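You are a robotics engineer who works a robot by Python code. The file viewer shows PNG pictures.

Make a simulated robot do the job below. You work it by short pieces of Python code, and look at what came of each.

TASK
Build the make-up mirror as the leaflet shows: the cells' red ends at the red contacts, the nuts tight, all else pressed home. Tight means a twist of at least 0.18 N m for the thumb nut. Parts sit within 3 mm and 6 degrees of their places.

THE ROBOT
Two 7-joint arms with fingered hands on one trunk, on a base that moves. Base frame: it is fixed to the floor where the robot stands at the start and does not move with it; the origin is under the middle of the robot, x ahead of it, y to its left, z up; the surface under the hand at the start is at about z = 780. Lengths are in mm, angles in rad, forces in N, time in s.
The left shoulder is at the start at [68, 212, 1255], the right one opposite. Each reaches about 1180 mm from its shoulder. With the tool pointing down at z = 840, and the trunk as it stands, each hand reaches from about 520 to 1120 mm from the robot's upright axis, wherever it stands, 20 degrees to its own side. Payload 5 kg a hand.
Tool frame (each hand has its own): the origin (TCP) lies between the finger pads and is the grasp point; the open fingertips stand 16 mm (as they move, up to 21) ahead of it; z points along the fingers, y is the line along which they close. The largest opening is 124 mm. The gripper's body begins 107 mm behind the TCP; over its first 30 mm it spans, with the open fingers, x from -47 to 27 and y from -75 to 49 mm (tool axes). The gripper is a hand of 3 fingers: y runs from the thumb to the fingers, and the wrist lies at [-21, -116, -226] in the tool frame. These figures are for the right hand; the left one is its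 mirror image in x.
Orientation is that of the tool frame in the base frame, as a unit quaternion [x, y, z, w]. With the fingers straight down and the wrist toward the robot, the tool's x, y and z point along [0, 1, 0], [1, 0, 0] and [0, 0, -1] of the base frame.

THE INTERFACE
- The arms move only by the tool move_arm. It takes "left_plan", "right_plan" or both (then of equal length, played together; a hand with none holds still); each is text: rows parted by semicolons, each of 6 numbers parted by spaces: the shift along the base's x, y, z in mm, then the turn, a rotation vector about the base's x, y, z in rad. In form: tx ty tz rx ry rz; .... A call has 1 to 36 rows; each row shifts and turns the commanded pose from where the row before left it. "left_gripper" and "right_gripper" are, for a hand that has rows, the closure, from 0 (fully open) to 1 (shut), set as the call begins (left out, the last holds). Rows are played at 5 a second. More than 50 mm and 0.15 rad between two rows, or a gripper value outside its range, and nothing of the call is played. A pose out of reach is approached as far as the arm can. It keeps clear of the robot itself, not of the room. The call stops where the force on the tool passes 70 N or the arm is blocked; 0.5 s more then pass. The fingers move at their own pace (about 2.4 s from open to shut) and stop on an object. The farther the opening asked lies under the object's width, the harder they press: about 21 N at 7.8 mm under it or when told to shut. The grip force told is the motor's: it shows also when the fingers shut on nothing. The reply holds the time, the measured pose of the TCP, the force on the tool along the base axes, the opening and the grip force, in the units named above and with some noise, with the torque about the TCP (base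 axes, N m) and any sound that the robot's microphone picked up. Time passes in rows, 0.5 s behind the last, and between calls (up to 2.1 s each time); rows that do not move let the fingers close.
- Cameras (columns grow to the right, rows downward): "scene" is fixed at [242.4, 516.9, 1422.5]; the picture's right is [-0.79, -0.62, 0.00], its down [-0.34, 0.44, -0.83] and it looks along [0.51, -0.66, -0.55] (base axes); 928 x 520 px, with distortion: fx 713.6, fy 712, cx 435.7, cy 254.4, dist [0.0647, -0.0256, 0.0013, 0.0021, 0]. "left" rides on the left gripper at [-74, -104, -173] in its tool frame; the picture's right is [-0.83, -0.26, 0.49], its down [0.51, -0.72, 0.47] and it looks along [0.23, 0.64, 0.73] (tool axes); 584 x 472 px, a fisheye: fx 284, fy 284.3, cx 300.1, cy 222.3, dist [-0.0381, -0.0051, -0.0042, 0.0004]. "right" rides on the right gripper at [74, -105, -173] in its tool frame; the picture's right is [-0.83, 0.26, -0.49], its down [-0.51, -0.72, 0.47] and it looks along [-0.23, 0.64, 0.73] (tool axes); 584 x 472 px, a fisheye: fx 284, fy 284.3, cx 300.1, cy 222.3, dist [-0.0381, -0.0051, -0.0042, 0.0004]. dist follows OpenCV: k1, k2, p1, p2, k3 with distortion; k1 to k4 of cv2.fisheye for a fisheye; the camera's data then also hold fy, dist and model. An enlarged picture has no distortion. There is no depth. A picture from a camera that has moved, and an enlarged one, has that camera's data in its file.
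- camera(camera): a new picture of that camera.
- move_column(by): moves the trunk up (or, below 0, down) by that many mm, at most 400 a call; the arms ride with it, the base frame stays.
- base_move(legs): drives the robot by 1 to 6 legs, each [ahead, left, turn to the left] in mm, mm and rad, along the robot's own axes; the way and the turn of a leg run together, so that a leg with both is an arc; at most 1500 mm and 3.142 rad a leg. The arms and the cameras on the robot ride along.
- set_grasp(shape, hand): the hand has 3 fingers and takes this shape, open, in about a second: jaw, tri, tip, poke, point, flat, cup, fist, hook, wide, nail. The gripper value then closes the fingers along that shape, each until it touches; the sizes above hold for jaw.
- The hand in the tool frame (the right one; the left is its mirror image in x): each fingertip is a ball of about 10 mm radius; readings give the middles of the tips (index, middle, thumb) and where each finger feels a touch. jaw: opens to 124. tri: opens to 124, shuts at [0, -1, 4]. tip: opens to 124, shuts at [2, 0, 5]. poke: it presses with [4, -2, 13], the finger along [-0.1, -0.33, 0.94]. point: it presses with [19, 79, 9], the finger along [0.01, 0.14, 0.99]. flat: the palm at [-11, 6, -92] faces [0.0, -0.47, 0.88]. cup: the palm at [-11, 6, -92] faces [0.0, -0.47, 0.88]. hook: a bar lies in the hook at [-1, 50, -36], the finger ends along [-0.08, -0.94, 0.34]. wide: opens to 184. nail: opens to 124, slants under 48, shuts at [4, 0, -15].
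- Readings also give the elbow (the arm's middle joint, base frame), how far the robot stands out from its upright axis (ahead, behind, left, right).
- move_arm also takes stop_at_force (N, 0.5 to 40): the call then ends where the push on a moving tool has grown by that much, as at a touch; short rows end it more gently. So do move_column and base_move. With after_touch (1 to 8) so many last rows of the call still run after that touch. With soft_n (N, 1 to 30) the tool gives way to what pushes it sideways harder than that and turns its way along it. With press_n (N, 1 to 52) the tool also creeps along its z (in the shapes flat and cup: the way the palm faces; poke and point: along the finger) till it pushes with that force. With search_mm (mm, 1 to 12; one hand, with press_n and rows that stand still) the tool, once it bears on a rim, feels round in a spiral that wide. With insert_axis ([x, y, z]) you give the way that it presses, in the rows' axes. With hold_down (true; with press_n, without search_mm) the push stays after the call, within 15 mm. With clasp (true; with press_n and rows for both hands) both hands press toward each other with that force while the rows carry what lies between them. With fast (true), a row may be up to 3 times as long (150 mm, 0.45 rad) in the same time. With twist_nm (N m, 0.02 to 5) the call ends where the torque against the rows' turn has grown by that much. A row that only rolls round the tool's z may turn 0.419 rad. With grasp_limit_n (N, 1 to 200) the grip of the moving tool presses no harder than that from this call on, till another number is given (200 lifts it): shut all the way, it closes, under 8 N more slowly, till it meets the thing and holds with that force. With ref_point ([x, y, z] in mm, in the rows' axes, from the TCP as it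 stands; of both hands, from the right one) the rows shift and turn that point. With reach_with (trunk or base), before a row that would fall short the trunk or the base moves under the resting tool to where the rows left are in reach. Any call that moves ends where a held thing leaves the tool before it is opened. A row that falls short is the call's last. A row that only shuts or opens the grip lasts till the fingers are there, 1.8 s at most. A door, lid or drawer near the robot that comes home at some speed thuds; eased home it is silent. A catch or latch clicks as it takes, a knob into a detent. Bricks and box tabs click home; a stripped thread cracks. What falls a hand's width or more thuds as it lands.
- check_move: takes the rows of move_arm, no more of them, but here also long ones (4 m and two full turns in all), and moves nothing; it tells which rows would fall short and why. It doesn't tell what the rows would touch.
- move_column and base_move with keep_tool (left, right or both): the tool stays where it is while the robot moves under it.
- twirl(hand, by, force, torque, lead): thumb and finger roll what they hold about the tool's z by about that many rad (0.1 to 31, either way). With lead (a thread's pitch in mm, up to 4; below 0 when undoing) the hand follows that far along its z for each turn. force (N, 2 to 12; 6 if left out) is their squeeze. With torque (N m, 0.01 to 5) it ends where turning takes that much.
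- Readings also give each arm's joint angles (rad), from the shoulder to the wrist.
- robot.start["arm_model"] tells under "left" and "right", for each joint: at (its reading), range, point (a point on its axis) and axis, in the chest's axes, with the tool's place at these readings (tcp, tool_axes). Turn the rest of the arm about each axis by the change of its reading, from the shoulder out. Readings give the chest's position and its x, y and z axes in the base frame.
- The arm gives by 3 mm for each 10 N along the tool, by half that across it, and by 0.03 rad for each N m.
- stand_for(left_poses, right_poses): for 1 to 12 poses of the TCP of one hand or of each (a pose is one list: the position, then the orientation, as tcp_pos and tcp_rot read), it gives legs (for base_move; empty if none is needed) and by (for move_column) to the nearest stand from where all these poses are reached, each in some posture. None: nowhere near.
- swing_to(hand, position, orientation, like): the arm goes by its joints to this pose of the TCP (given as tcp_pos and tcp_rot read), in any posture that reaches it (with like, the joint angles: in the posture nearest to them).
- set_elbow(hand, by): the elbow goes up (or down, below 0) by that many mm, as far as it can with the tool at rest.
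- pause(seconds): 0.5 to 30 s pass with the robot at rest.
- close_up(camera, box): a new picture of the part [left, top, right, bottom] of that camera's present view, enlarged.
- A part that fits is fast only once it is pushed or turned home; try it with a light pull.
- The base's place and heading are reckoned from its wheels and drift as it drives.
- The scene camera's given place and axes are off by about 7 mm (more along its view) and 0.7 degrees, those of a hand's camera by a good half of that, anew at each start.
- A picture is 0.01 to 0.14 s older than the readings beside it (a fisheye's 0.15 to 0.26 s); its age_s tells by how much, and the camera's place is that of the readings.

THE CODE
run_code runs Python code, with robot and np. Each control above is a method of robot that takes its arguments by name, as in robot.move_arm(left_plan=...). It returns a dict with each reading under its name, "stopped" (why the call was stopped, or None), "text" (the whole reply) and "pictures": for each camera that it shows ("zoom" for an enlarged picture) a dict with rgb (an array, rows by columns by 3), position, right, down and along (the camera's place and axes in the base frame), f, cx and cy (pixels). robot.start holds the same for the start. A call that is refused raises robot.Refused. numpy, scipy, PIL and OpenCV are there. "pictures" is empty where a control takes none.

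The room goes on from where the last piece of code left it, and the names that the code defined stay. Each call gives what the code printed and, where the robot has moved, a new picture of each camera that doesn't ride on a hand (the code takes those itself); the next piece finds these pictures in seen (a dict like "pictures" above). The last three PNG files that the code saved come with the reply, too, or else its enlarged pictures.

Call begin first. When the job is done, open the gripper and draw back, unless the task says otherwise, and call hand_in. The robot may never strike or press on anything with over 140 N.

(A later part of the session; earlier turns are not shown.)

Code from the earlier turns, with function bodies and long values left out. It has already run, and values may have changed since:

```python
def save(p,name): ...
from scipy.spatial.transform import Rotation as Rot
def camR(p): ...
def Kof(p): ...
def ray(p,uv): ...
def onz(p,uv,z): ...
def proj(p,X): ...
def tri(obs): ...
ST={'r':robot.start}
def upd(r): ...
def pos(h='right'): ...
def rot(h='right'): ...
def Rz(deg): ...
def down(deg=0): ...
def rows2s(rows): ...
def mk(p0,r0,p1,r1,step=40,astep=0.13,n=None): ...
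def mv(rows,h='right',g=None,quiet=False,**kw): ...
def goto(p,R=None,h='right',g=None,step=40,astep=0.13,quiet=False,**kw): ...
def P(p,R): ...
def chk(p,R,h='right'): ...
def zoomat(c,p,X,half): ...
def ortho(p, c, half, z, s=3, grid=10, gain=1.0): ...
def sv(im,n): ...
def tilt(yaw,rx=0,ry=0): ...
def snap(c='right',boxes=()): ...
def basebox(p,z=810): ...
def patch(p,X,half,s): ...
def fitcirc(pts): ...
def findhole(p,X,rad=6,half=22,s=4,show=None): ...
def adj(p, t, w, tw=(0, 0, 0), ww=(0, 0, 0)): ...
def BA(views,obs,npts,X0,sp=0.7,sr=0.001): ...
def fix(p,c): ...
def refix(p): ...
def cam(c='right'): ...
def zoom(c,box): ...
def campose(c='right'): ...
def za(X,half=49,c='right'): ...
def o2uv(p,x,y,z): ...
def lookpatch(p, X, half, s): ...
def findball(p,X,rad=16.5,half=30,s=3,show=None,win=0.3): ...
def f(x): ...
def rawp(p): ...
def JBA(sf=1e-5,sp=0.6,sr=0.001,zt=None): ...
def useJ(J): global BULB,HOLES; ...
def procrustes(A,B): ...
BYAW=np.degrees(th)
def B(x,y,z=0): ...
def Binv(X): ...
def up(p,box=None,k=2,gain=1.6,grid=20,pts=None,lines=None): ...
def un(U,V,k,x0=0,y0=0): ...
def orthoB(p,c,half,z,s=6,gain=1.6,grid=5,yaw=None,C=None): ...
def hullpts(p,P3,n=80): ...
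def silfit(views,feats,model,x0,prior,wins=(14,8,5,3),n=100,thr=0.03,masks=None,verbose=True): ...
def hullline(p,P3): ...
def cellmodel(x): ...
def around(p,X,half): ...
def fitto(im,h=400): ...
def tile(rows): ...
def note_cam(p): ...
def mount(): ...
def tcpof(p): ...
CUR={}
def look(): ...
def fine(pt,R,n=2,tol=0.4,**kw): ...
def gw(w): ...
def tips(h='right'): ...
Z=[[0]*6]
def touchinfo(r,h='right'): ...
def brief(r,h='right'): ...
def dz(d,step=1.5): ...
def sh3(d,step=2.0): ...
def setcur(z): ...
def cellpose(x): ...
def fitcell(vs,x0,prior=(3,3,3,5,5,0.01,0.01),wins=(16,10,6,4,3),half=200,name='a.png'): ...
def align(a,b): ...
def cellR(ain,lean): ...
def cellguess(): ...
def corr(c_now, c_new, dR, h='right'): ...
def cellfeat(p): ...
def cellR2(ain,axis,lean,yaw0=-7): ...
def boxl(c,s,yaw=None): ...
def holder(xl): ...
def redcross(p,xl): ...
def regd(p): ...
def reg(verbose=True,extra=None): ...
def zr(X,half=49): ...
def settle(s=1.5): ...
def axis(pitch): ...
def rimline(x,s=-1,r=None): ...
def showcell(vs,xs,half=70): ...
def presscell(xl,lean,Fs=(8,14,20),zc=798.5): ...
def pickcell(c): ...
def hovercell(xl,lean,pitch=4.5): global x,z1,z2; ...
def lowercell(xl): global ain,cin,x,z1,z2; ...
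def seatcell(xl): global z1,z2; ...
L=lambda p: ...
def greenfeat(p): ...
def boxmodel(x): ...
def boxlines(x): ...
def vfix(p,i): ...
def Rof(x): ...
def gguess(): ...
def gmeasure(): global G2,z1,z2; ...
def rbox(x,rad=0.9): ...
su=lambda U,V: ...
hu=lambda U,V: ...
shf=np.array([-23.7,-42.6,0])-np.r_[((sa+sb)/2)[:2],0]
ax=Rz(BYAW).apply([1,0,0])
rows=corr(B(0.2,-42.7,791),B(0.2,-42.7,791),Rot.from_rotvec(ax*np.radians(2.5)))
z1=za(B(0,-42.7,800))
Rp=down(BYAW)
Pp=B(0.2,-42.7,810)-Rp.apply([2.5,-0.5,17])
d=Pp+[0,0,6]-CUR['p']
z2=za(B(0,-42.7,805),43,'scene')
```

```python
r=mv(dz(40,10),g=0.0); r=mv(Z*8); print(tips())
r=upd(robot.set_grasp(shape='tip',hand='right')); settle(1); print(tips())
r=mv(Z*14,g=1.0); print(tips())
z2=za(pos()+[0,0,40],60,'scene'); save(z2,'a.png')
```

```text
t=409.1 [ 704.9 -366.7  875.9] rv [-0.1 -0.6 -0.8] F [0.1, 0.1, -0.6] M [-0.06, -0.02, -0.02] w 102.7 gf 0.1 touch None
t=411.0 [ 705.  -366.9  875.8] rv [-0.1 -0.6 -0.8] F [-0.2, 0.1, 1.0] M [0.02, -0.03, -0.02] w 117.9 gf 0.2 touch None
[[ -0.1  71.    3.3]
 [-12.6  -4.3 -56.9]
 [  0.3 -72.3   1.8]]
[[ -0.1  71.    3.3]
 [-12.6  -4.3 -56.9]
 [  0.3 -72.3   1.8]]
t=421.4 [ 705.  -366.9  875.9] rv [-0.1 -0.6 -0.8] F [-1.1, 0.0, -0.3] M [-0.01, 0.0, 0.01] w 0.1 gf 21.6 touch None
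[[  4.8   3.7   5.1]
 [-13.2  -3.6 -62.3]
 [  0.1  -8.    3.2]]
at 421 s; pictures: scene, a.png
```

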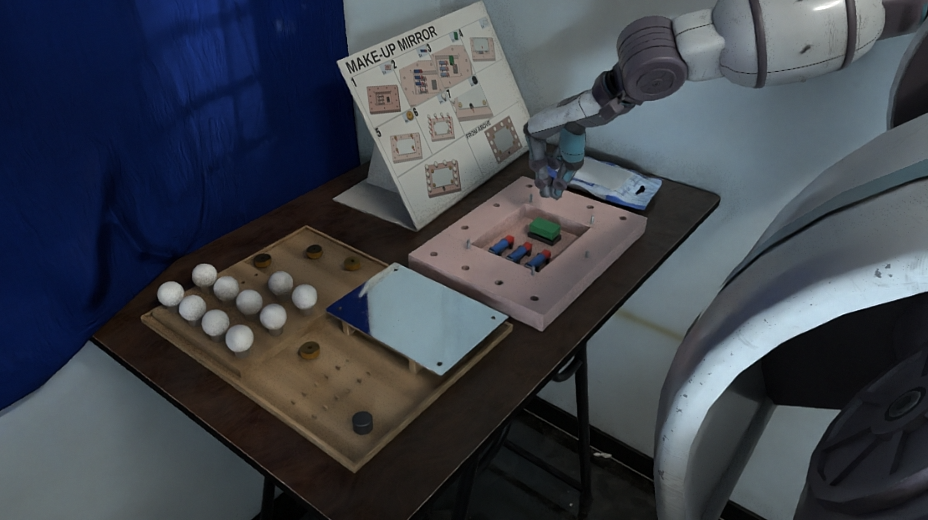

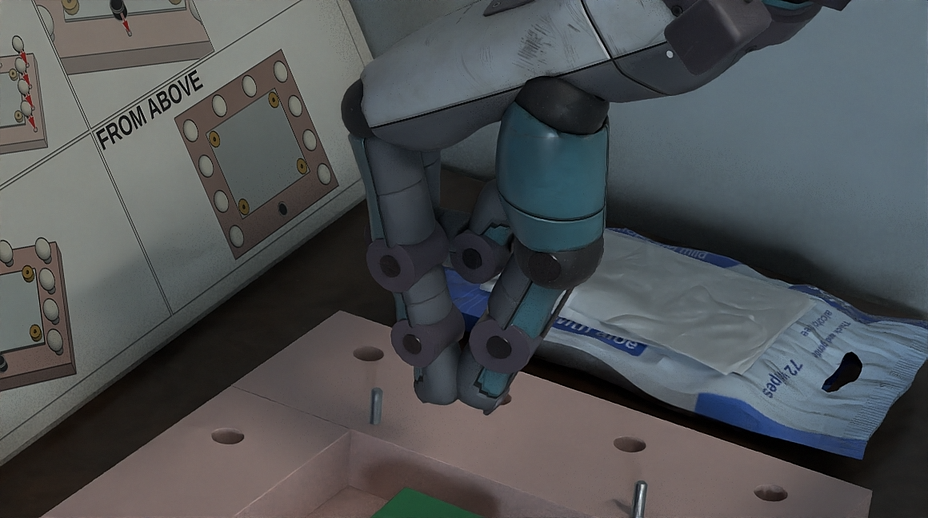

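```python
Pp=B(0.2,-42.7,810)-Rp.apply([2.5,-2,17])
goto(Pp+[0,0,10],Rp,step=10,quiet=True); settle(2)
p=reg(); d=Pp+[0,0,6]-CUR['p']; print(d)
mv(sh3(d,3)+Z,quiet=True)
r=mv(dz(-14,1.0),stop_at_force=3)
for F_ in (10,17,24): r=mv(Z*7,press_n=F_,insert_axis=[0,0,-1])
mv(dz(50,10),quiet=True)
z2=za(B(0,-42.7,800),43,'scene')
sv(up(z2,[250,100,700,460],2.5,grid=0,gain=2,lines=boxl(B(0.2,-42.7,798.2),[41.8,25.8,14])),'a.png')
```

```text
reg [0, 1, 2, 3, 4, 5, 8, 9] [-1.56  1.18  0.7 ] [ 0.03 -0.03 -0.04] rms 0.16
[-0.46  0.84 -5.51]
t=427.7 [ 705.3 -364.2  827.2] rv [ 0.2  0.3 -1.3] F [0.4, -1.0, 0.7] M [0.0, -0.05, 0.01] w 0.1 gf 20.6 touch None
    >> stopped in row 8 (right hand): the force on the tool changed by as much as was asked
t=429.2 [ 705.6 -364.   826.8] rv [ 0.3  0.2 -1.3] F [-0.3, 2.3, 8.8] M [0.06, 0.01, 0.0] w 0.1 gf 20.6 touch None
t=430.8 [ 705.9 -365.4  823.6] rv [ 0.   0.2 -1.3] F [-1.1, -2.0, 18.4] M [0.0, 0.07, -0.03] w 0.1 gf 21.2 touch None
    >> heard: snap
t=432.4 [ 706.  -365.4  823.6] rv [ 0.1  0.1 -1.3] F [-2.8, -2.4, 22.7] M [0.03, 0.1, -0.04] w 0.1 gf 21.0 touch None
at 434 s; pictures: scene, a.png
```

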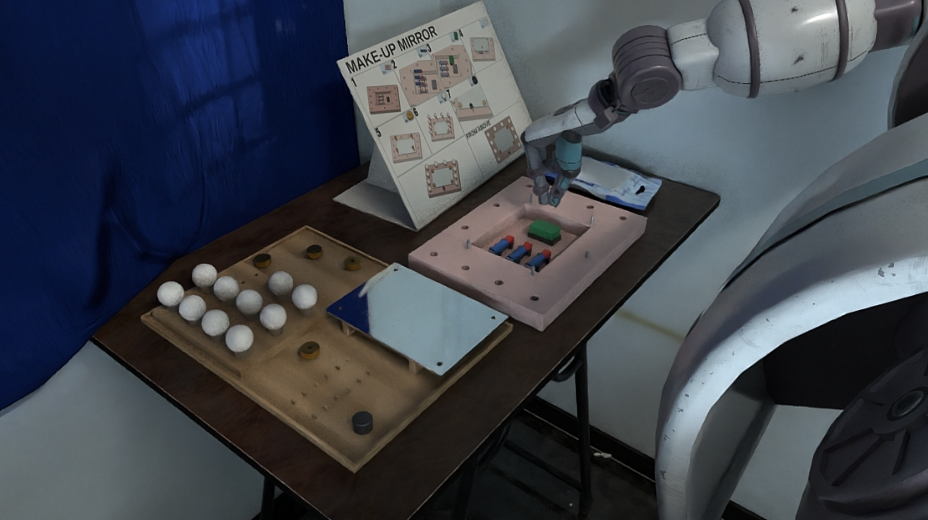

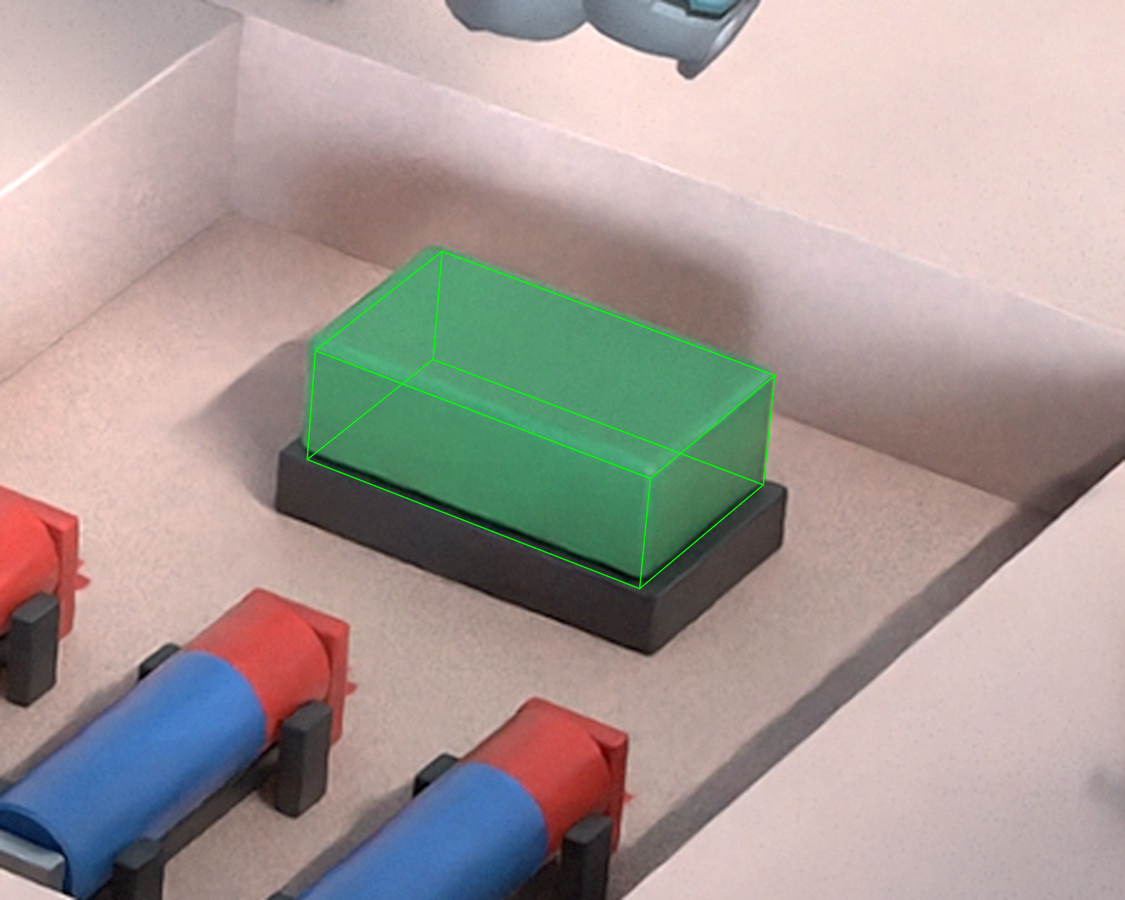

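```python
goto([760,-190,950],tilt(0),quiet=True); settle(2)
M1=reg(); M1z=zr([735,-60,808],125)
ZM=zoom('scene',[320,255,520,385])
sv(up(ZM,None,1.8,grid=0),'a.png'); sv(up(M1z,None,1.8,grid=0),'b.png')
sv(np.hstack([ortho(q,[735,-60],(125,95),808,s=4,grid=10,gain=1.5) for q in (M1z,ZM)]),'c.png')
```

```text
reg [0, 1, 2, 3] [-0.65 -0.67  0.31] [-0.01  0.    0.01] rms 0.12
at 437 s; pictures: scene, a.png, b.png, c.png
```

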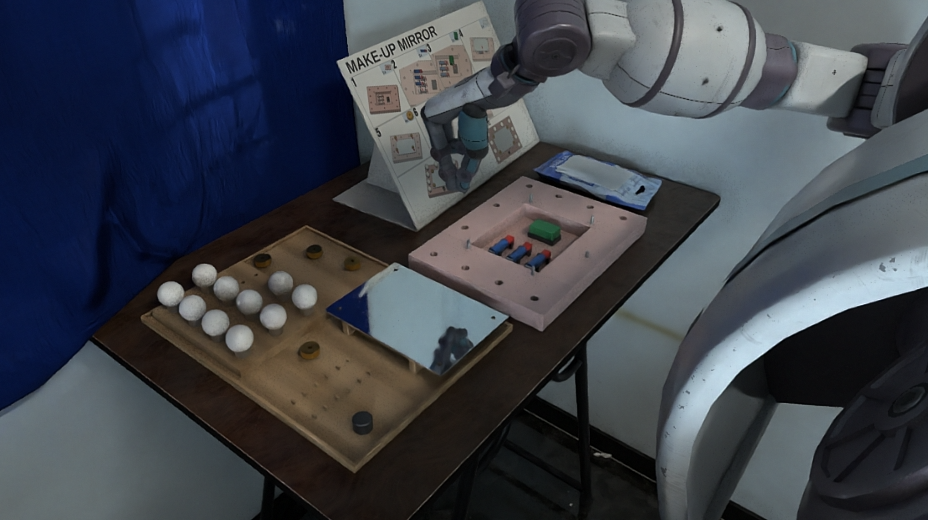

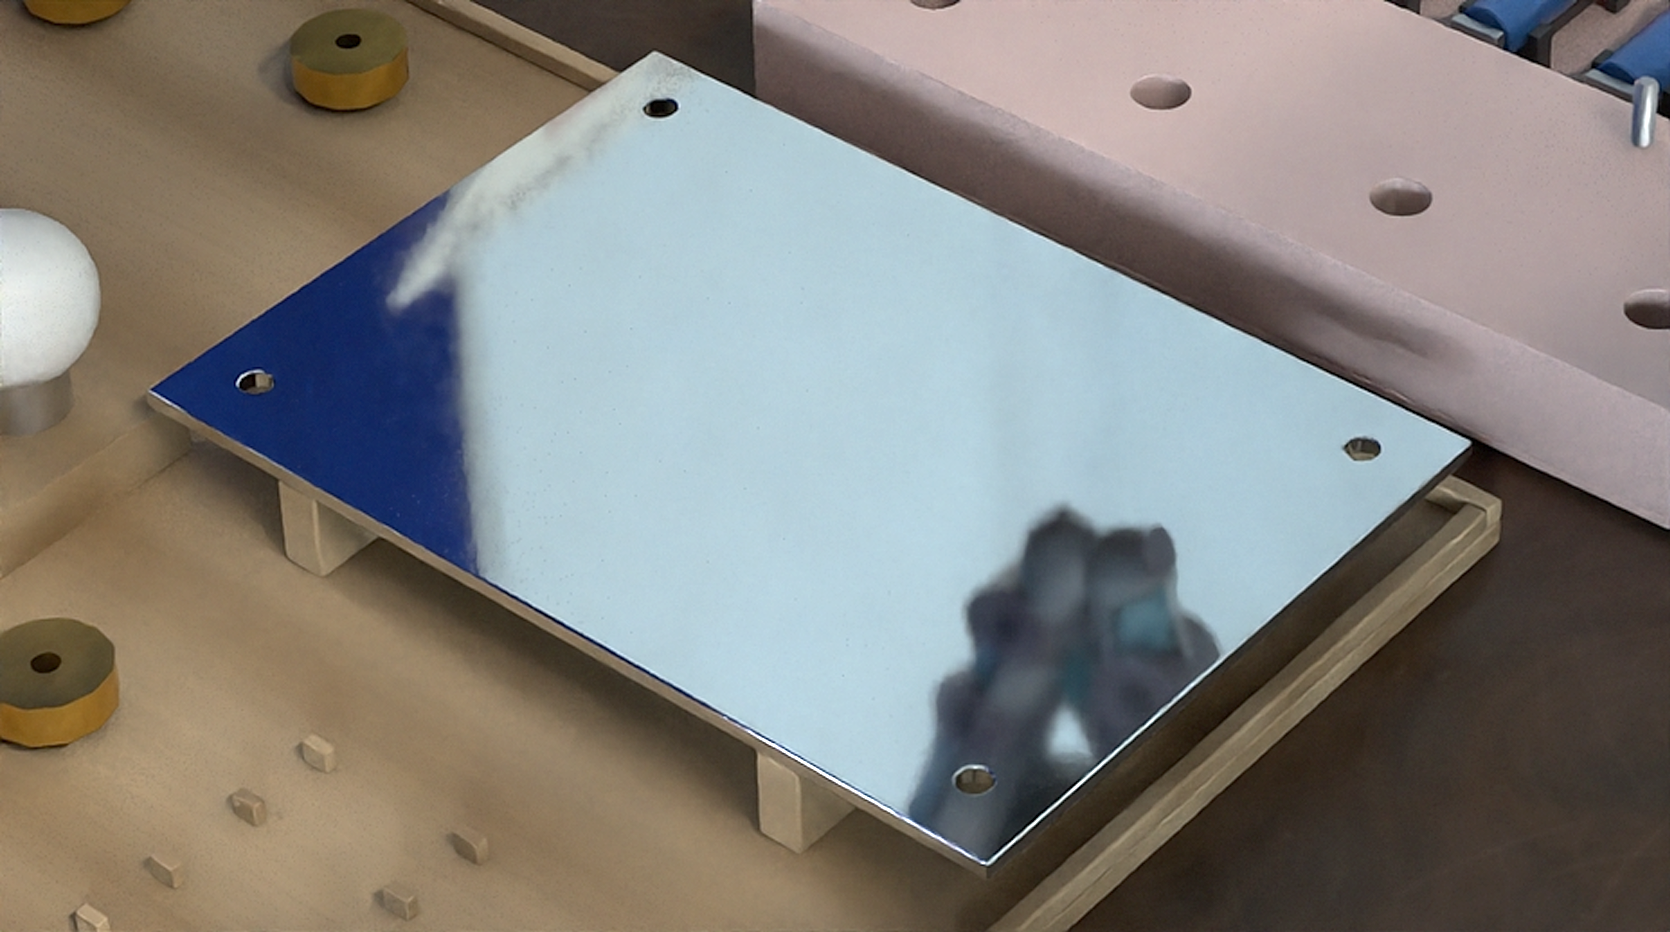

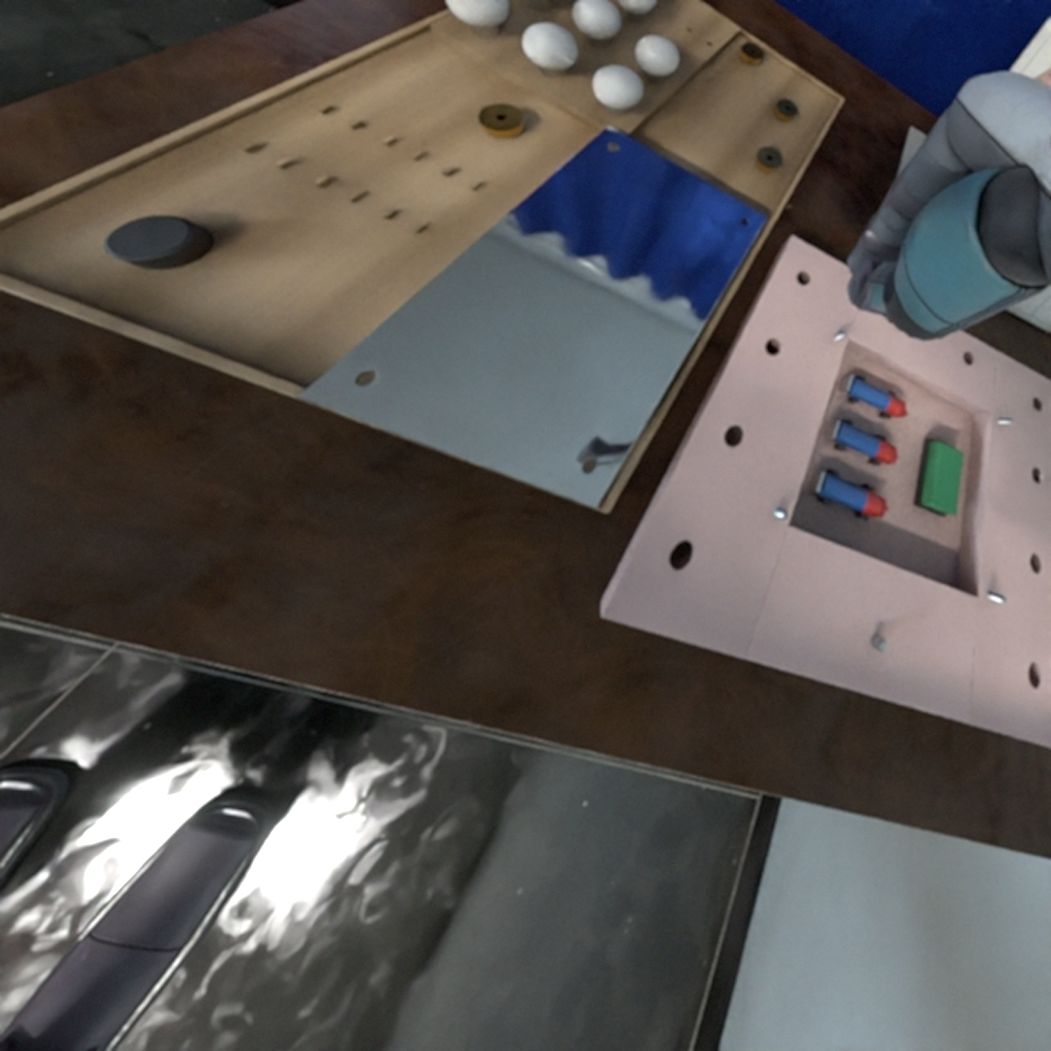

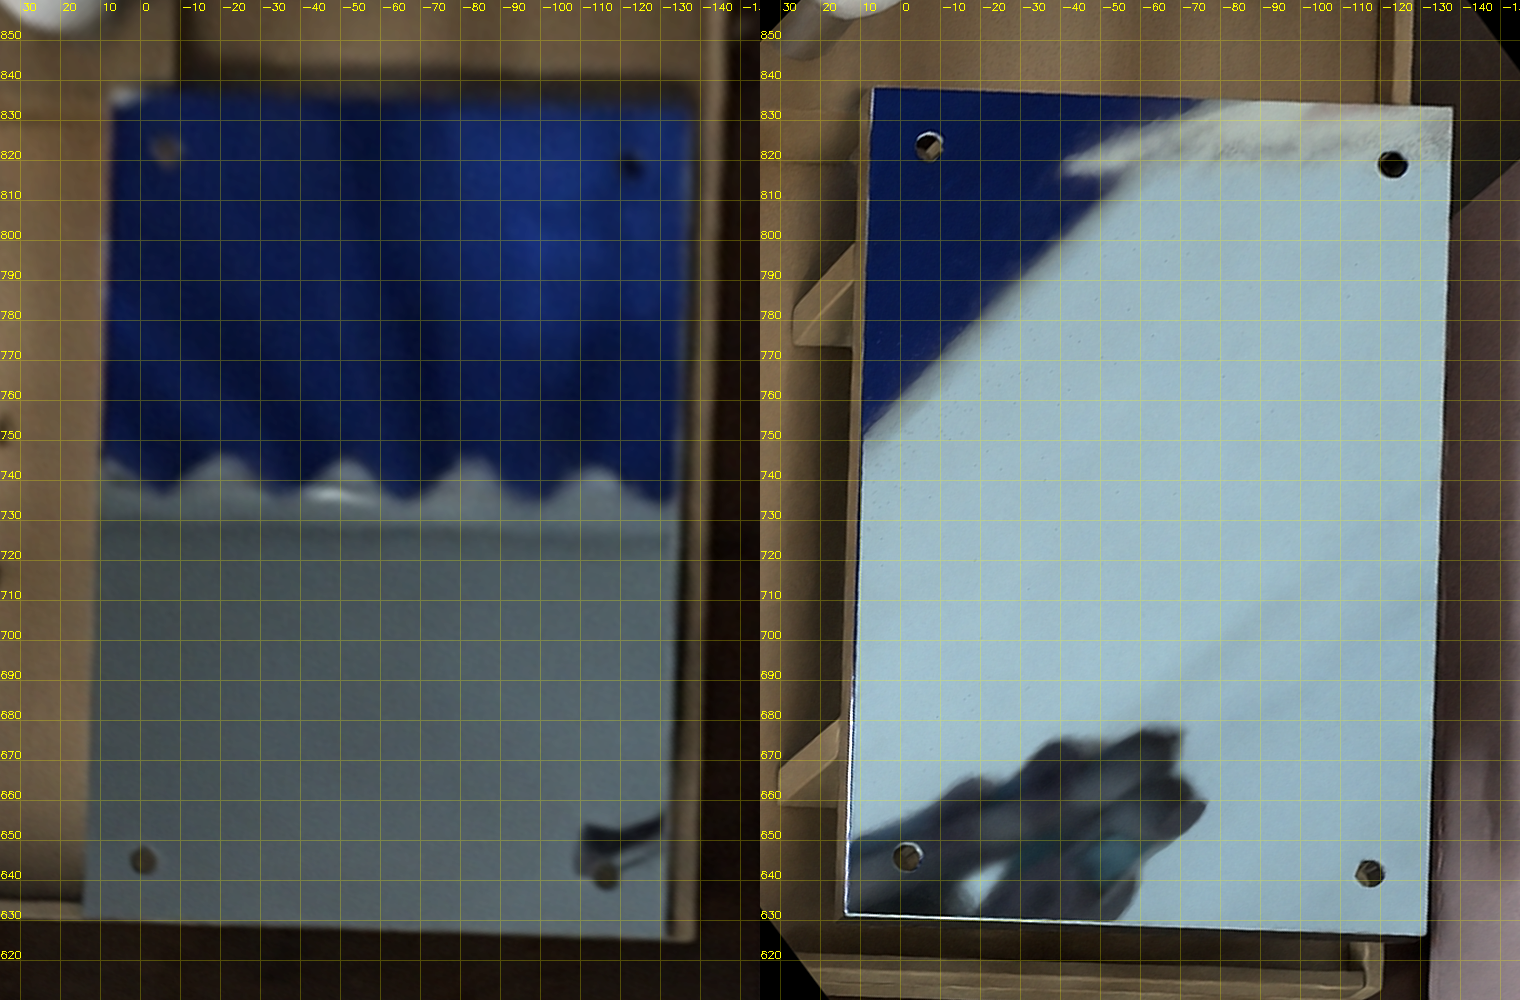

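```python
mh_s=[un(*q,1.8) for q in [(255,382),(660,108),(1362,448),(974,780)]]
mh_h=[un(*q,1.8) for q in [(613,147),(745,222),(590,466),(365,378)]]
for a,b in zip(mh_s,mh_h): print(tri([(ZM,a),(M1z,b)]))
MH=onz(ZM,np.array(mh_s),808.3); print(MH); MC=MH.mean(0)
e=(MH[0]-MH[3]+MH[1]-MH[2])/2; MYAW=np.degrees(np.arctan2(e[1],e[0])); print(MC,MYAW,np.linalg.norm(e),np.linalg.norm(MH[0]-MH[1]))
Rg=down(MYAW+90)
goto([735,-62,930],Rg,quiet=True,g=0.0); settle(2.5)
r=upd(robot.set_grasp(shape='wide',hand='right')); settle(1); brief(ST['r']); print(tips())
for g in (0.12,0.2):
    r=mv(Z*6,g=g); print(tips())
z2=za(pos()+[0,0,20],85,'scene'); save(z2,'a.png'); p=cam('right'); save(p,'b.png')
```

```text
(array([822.61,  -6.95, 808.18]), [0.4695903055873558, 0.46959030558745046])
(array([ 819.09, -123.41,  807.45]), [0.3069010119956973, 0.306901011995977])
(array([ 641.11, -116.9 ,  808.73]), [0.26286670769245907, 0.26286670769237114])
(array([644.97,  -1.  , 808.89]), [0.20351841472015686, 0.20351841472014665])
[[ 823.11   -6.93  808.3 ]
 [ 818.68 -122.56  808.3 ]
 [ 641.6  -117.2   808.3 ]
 [ 645.56   -1.43  808.3 ]]
[732.24 -62.03 808.3 ] -1.7543962274213056 177.39919737036695 115.71634072926645
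t=444.9 [737.1 -67.4 928.4] rv [ 0.1  0.1 88.4] F [0.6, -0.2, -0.2] M [0.01, 0.02, 0.0] w 183.5 gf 0.1 touch None
[[   8.3  100.7  -19.9]
 [ -15.9  100.9  -17.6]
 [  -0.4 -103.5  -20. ]]
t=447.4 [737.1 -67.3 928.4] rv [ 0.1  0.1 88.4] F [0.3, 0.0, -0.7] M [-0.01, -0.02, 0.02] w 162.5 gf 0.1 touch None
[[  7.6  89.9  -9.2]
 [-16.6  91.   -8.5]
 [ -0.8 -92.3  -9.2]]
t=449.6 [737.1 -67.4 928.4] rv [ 0.1  0.1 88.4] F [0.0, -0.1, -0.5] M [0.04, 0.0, -0.02] w 147.4 gf 0.1 touch None
[[  9.   81.8  -3.1]
 [-14.7  82.3  -2.4]
 [  0.4 -84.   -5.3]]
at 450 s; pictures: scene, a.png, b.png
```

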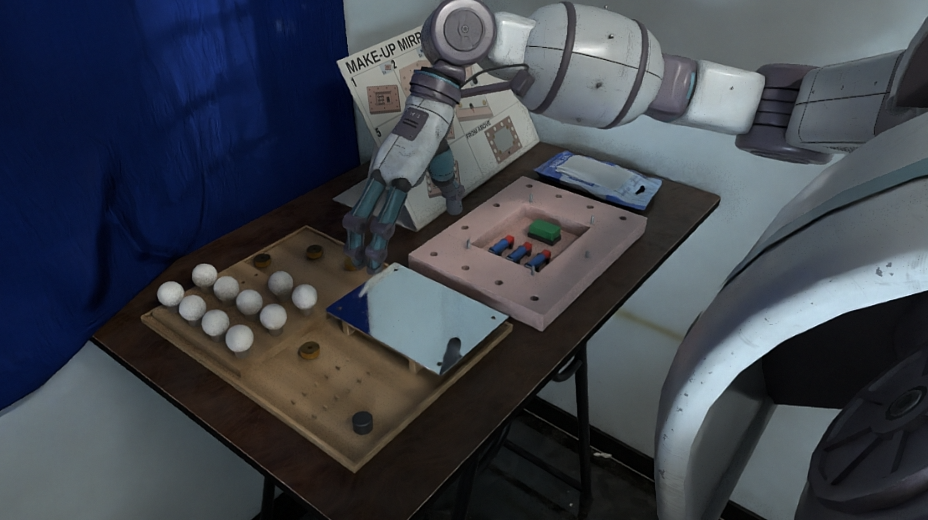

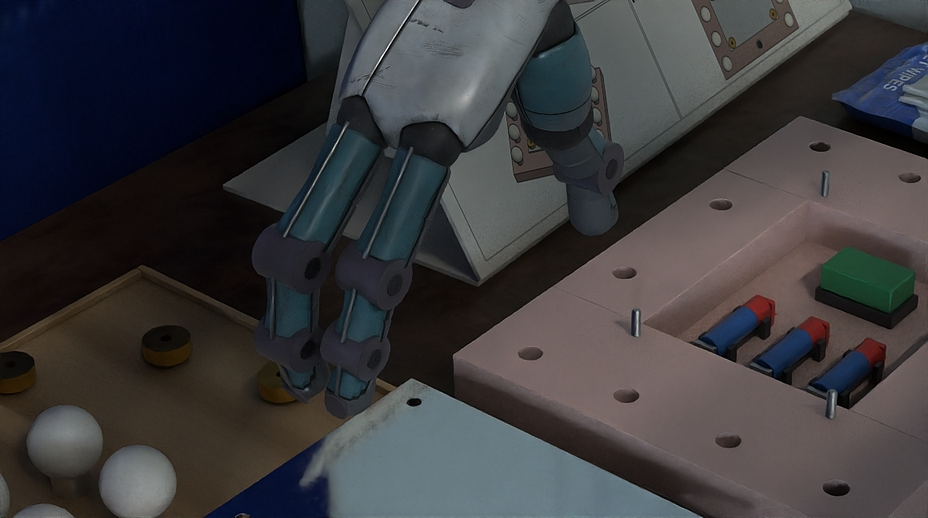

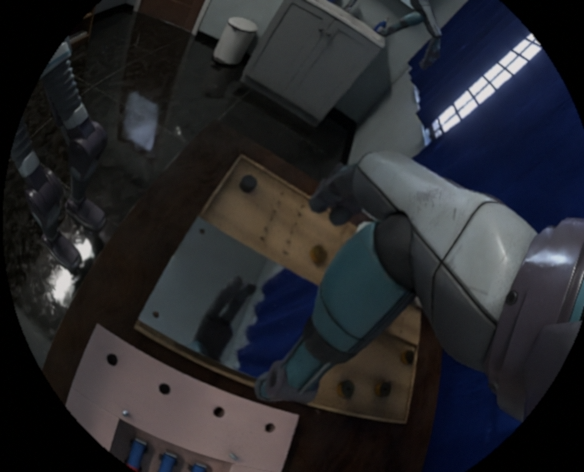

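```python
r=mv(Z*6,g=1-154/184.); print(tips())
Pg=np.r_[MC[:2],803.5]-Rg.apply([-11,-1.0-1.0,0]); print(Pg)
goto(Pg+[0,0,28],Rg,step=15,quiet=True); settle(2.5); p=reg(); print(Pg-CUR['p'])
d=Pg-CUR['p']
mv(sh3([d[0],d[1],-6],2)+Z*3,quiet=True)
r=mv(dz(d[2]+6,1.5)+Z*2,stop_at_force=3); print(tips())
z2=za([721,-62,815],70,'scene'); save(z2,'a.png'); z1=za([721,-145,808],60); setcur(z1); save(z1,'b.png'); print(Pg-CUR['p'])
```

```text
t=451.1 [737.1 -67.3 928.4] rv [ 0.1  0.1 88.4] F [0.1, -0.2, 0.4] M [-0.02, 0.02, 0.0] w 153.8 gf 0.0 touch None
[[  8.8  85.3  -6.1]
 [-15.2  87.4  -4.1]
 [  0.2 -87.6  -6.4]]
[721.3  -59.69 803.5 ]
  reg [0, 1, 2, 3] [ 1.02  0.84 -0.13] [ 0.   -0.01  0.01] rms 0.08
[  2.32  -2.41 -29.3 ]
t=460.7 [722.2 -61.1 803.1] rv [ 0.1  0.1 88.4] F [-0.1, 0.1, 0.2] M [0.02, 0.03, -0.01] w 153.8 gf 0.0 touch None
[[  8.8  85.3  -6.1]
 [-15.2  87.4  -4.1]
 [  0.2 -87.6  -6.4]]
[-0.79  1.84 -1.02]
at 461 s; pictures: scene, a.png, b.png
```

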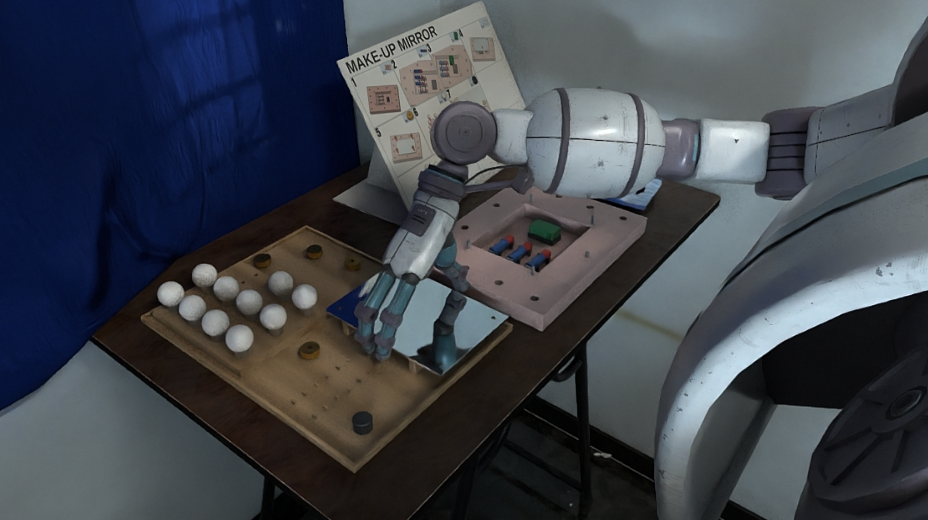

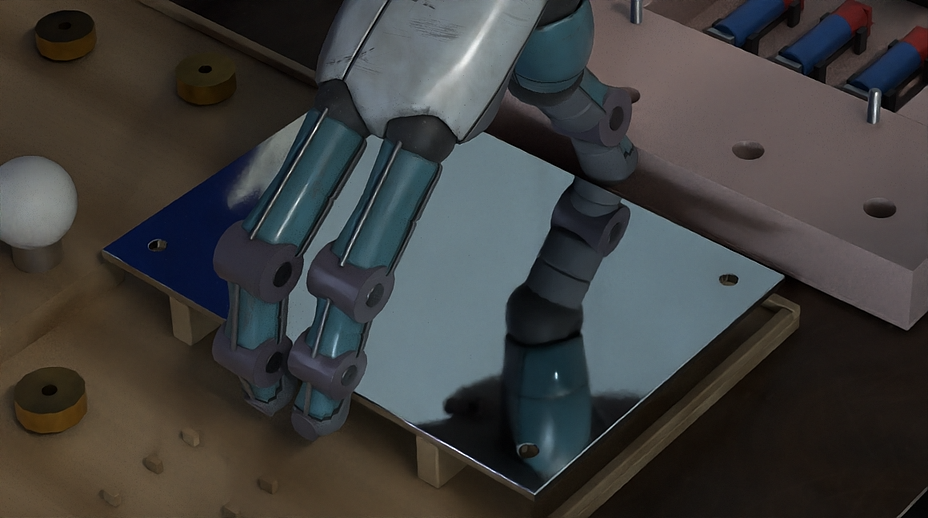

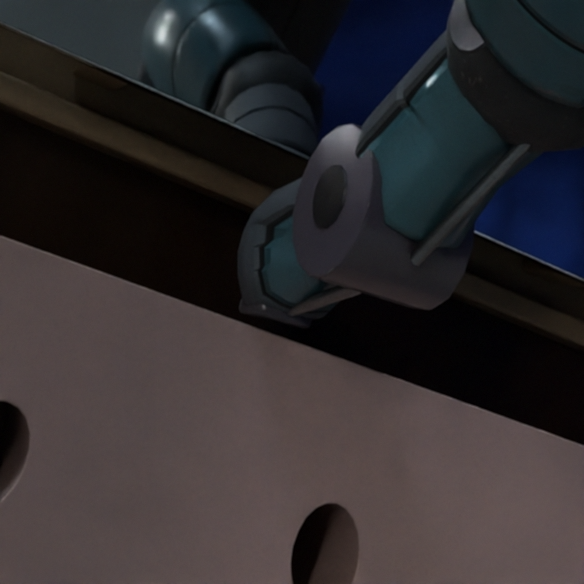

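```python
mv(dz(-1.5)+Z,quiet=True)
r=mv(Z*10,g=0.4,grasp_limit_n=200); print(tips())
r=mv(dz(10,1.5)+Z*4); print(tips())
z2=zoom('scene',[320,245,520,385]); save(z2,'a.png')
```

```text
t=464.0 [722.5 -60.5 801.5] rv [ 0.1 -0.3 88.3] F [-0.4, 0.6, 0.0] M [0.22, 0.05, -0.05] w 142.1 gf 21.1 touch [[8.8, 72.9, -8.1], [-15.9, 72.7, -3.7], [-0.3, -72.4, -6.9]]
[[  9.4  80.9  -2.5]
 [-14.9  79.2  -0.2]
 [  0.2 -80.9  -2.9]]
t=466.3 [723.  -61.1 812.7] rv [-0.3 -0.1 88.3] F [0.5, -0.1, -2.0] M [-0.03, 0.0, 0.0] w 142.0 gf 21.3 touch [[8.8, 72.8, -6.9], [-16.1, 72.7, -4.7], [-0.1, -72.6, -7.3]]
[[  9.4  80.9  -2.5]
 [-14.9  79.2  -0.2]
 [  0.2 -80.9  -2.9]]
at 466 s; pictures: scene, a.png
```

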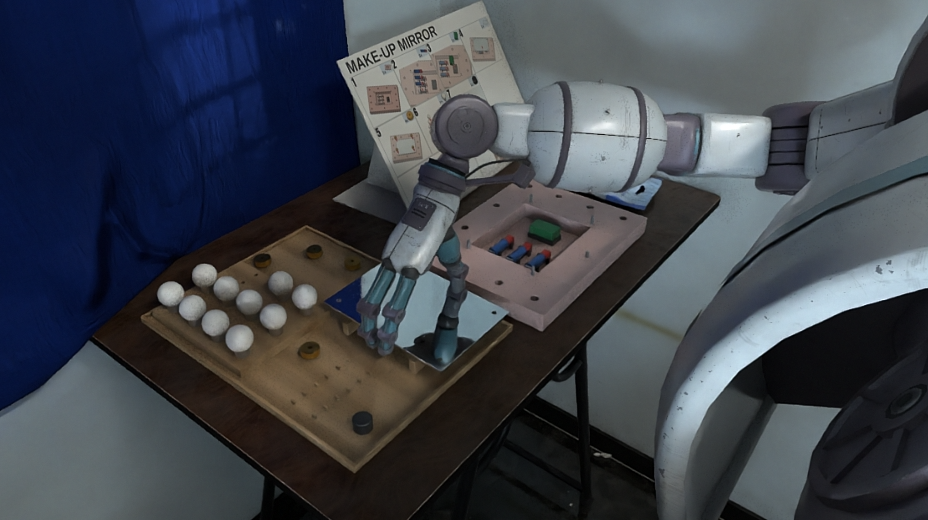

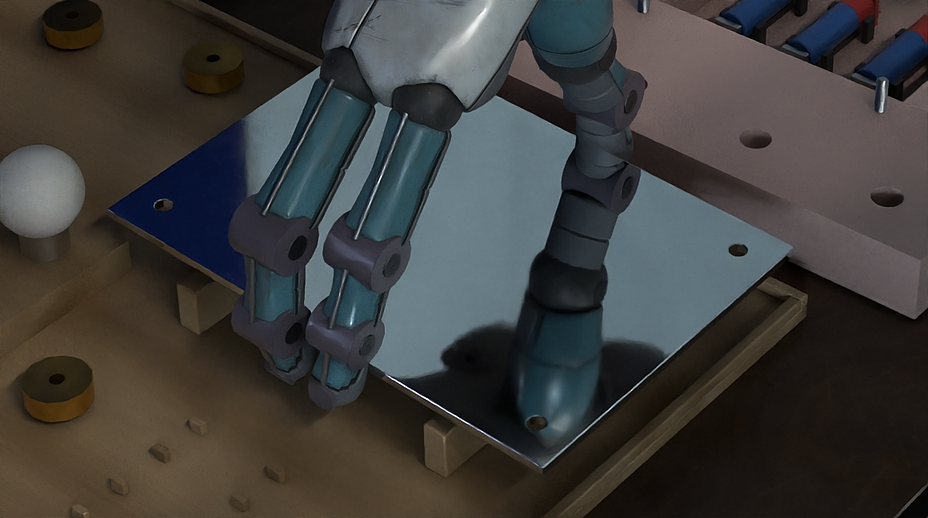

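```python
r=mv(dz(-10,1.0)+Z*3,stop_at_force=4)
r=mv(Z*8,g=1-153/184.); print(tips())
r=mv(sh3([3,0,6.5],2)+Z*5)
r=mv(Z*10,g=0.4,grasp_limit_n=14); print(tips())
r=mv(dz(8,1.5)+Z*8); print(tips())
z2=zoom('scene',[320,245,520,385]); save(z2,'a.png')
```

```text
t=469.1 [723.  -61.1 802. ] rv [ 0.  -0.2 88.2] F [0.5, 0.7, 0.1] M [0.14, 0.03, 0.04] w 141.9 gf 21.5 touch [[9.3, 72.6, -8.0], [-14.7, 73.2, -4.8], [0.8, -72.7, -6.6]]
t=471.7 [723.  -60.8 800.8] rv [-0.3  0.1 88.1] F [0.7, 0.5, -0.5] M [0.01, -0.02, 0.0] w 153.5 gf 0.1 touch None
[[  8.8  85.9  -6.6]
 [-15.8  86.   -4.1]
 [  0.  -86.9  -7.3]]
t=473.6 [726.  -60.1 807.4] rv [-0.3  0.1 88.1] F [-0.7, -0.1, -0.4] M [0.0, 0.02, 0.07] w 153.5 gf 0.1 touch None
t=476.4 [725.2 -60.2 808.4] rv [-0.3  0.1 88.1] F [-0.2, 0.1, 2.0] M [-0.01, 0.01, -0.04] w 141.1 gf 13.9 touch [[8.7, 72.0, -0.7], [-15.2, 72.3, -0.5], [0.1, -73.9, -1.2]]
[[  9.1  78.9  -1.1]
 [-16.3  81.2  -0.4]
 [ -1.3 -81.5  -3.5]]
t=479.4 [726.2 -60.6 817.1] rv [-1.2  0.4 88.2] F [0.1, 0.7, 3.6] M [-0.43, 0.0, 0.0] w 134.3 gf 14.2 touch [[9.1, 65.9, 2.5], [-15.0, 65.9, 3.7], [-3.5, -75.5, 9.3]]
[[  7.9  73.1   2.1]
 [-15.3  74.6   3.7]
 [  0.  -73.4   0.2]]
at 479 s; pictures: scene, a.png
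```

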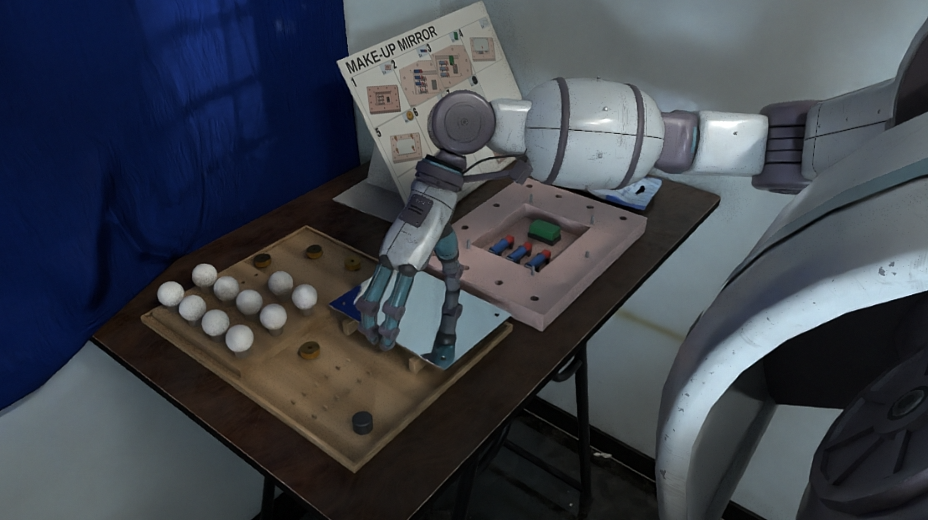

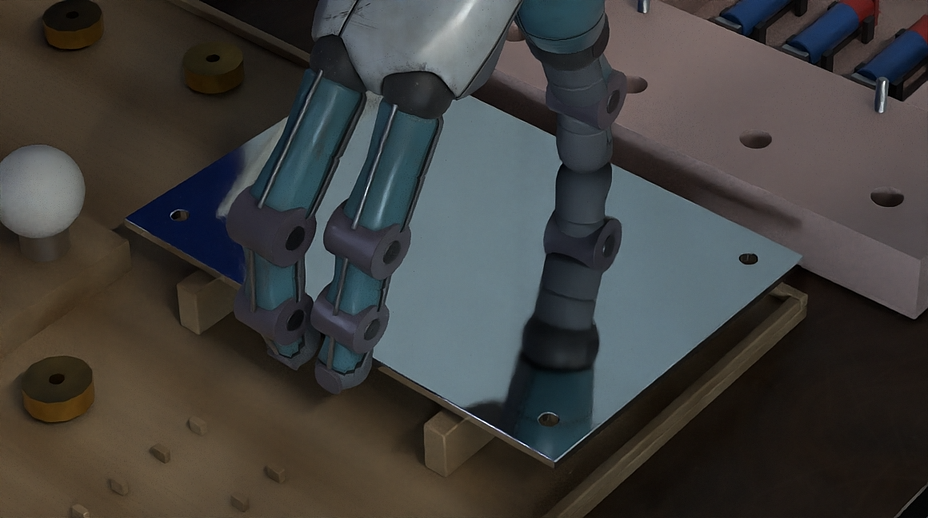

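```python
r=mv(Z*10,g=1-156/184.); print(tips())
r=mv(dz(40,8)+Z,quiet=True)
goto([735,-150,930],Rg,quiet=True); settle(1)
ZM=zoom('scene',[320,255,520,385]); sv(up(ZM,None,1.8,grid=0),'a.png')
sv(ortho(ZM,[735,-70],(125,105),808.3,s=4,grid=10,gain=1.5),'b.png')
```

```text
t=482.6 [726.3 -60.6 817.2] rv [-1.2  0.4 88.2] F [-0.3, -0.2, -0.4] M [0.01, -0.01, -0.02] w 156.2 gf 0.1 touch None
[[  9.   86.7  -7. ]
 [-16.4  87.6  -6.4]
 [  0.  -87.9  -8. ]]
at 486 s; pictures: scene, a.png, b.png
```

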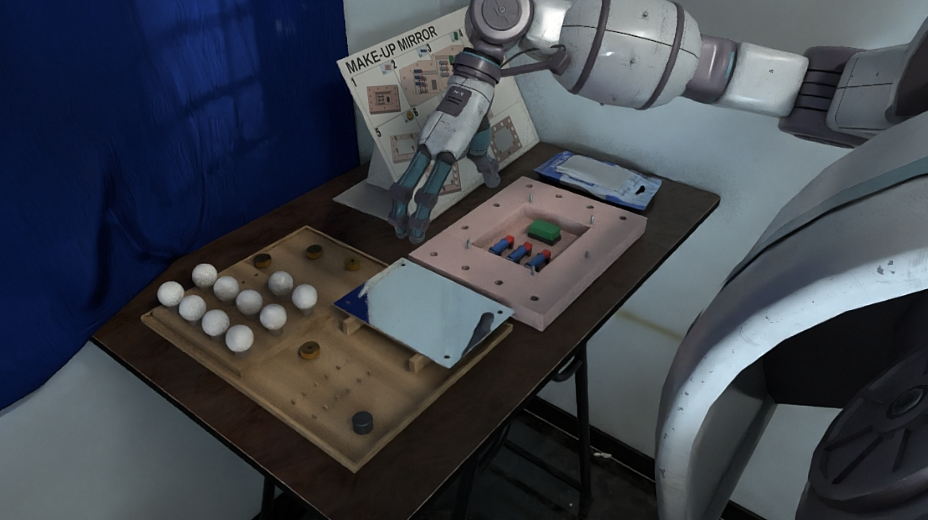

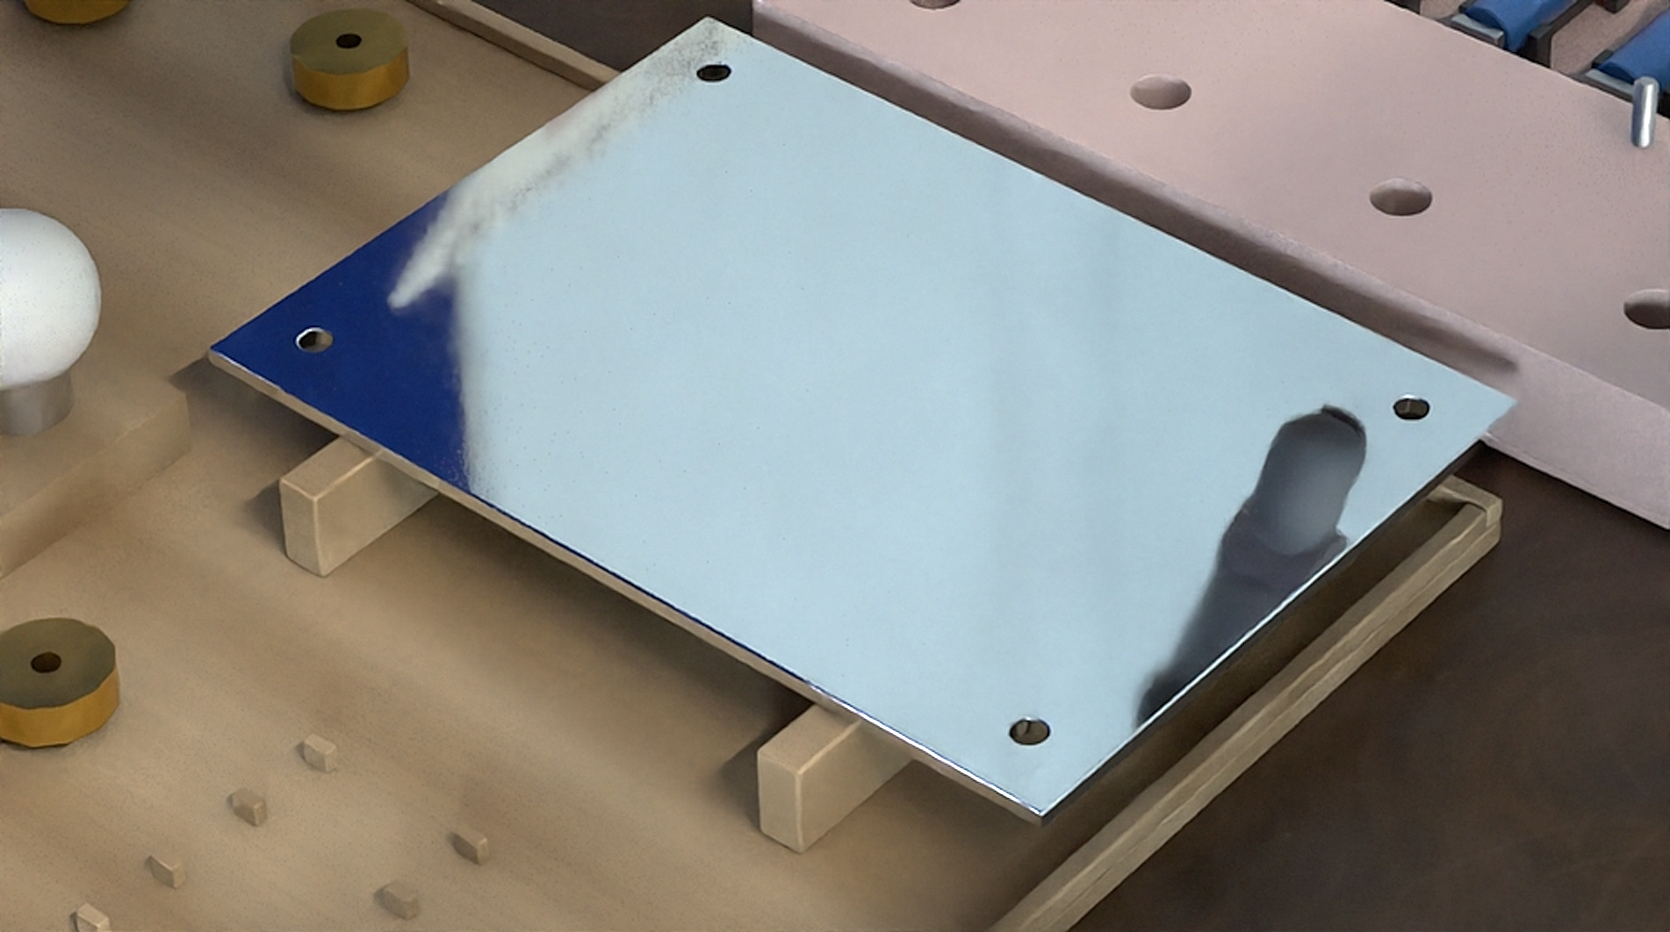

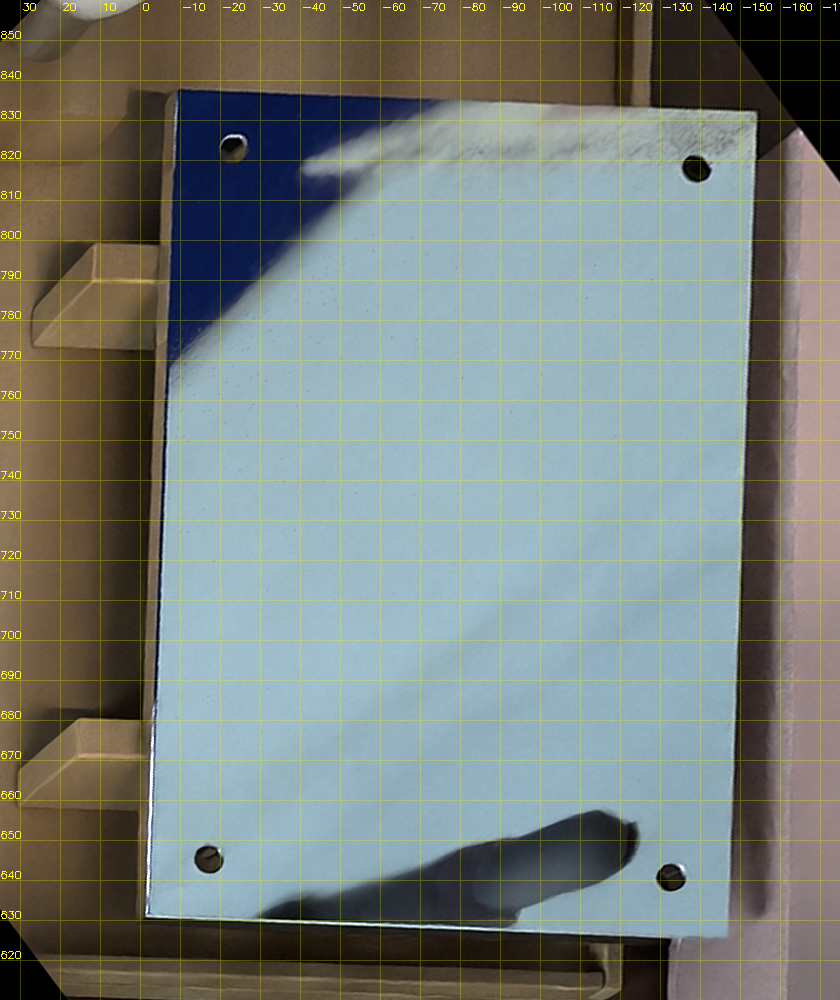

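```python
r=mv(Z*8,g=1-80/184.); print(tips())
goto([728,-78,835],Rg,step=15,quiet=True); settle(1.5)
r=mv(dz(-18,1.2),stop_at_force=2)
r=mv(Z*3+[[0.03,1.0,0,0,0,0]]*21+Z*2,press_n=4)
r=mv(dz(40,8)+Z,quiet=True)
goto([735,-150,930],Rg,quiet=True,g=1-154/184.); settle(1)
ZM=zoom('scene',[320,255,520,385]); sv(up(ZM,None,1.8,grid=0),'a.png')
sv(ortho(ZM,[735,-70],(125,105),808.3,s=4,grid=10,gain=1.5),'b.png')
```

```text
t=489.4 [ 734.6 -150.3  930.2] rv [-0.2  0.  88.3] F [-0.8, 0.6, -0.2] M [-0.04, -0.02, 0.05] w 79.7 gf 0.1 touch None
[[  7.4  49.3   4.3]
 [-15.1  48.8   4.7]
 [  0.4 -50.6   3.1]]
t=495.6 [728.1 -79.  827.2] rv [-0.1 -0.1 88.2] F [-0.4, 0.4, 1.1] M [0.1, -0.02, 0.01] w 79.7 gf 0.0 touch [None, [-9.9, 48.7, 17.6], None]
    >> stopped in row 11 (right hand): the force on the tool changed by as much as was asked
t=501.2 [729.2 -57.3 825.7] rv [ 0.  -0.4 88.2] F [0.2, -0.3, 2.5] M [0.11, -0.03, -0.03] w 80.3 gf 0.1 touch [None, [-10.5, 49.6, 15.9], None]
at 505 s; pictures: scene, a.png, b.png
```

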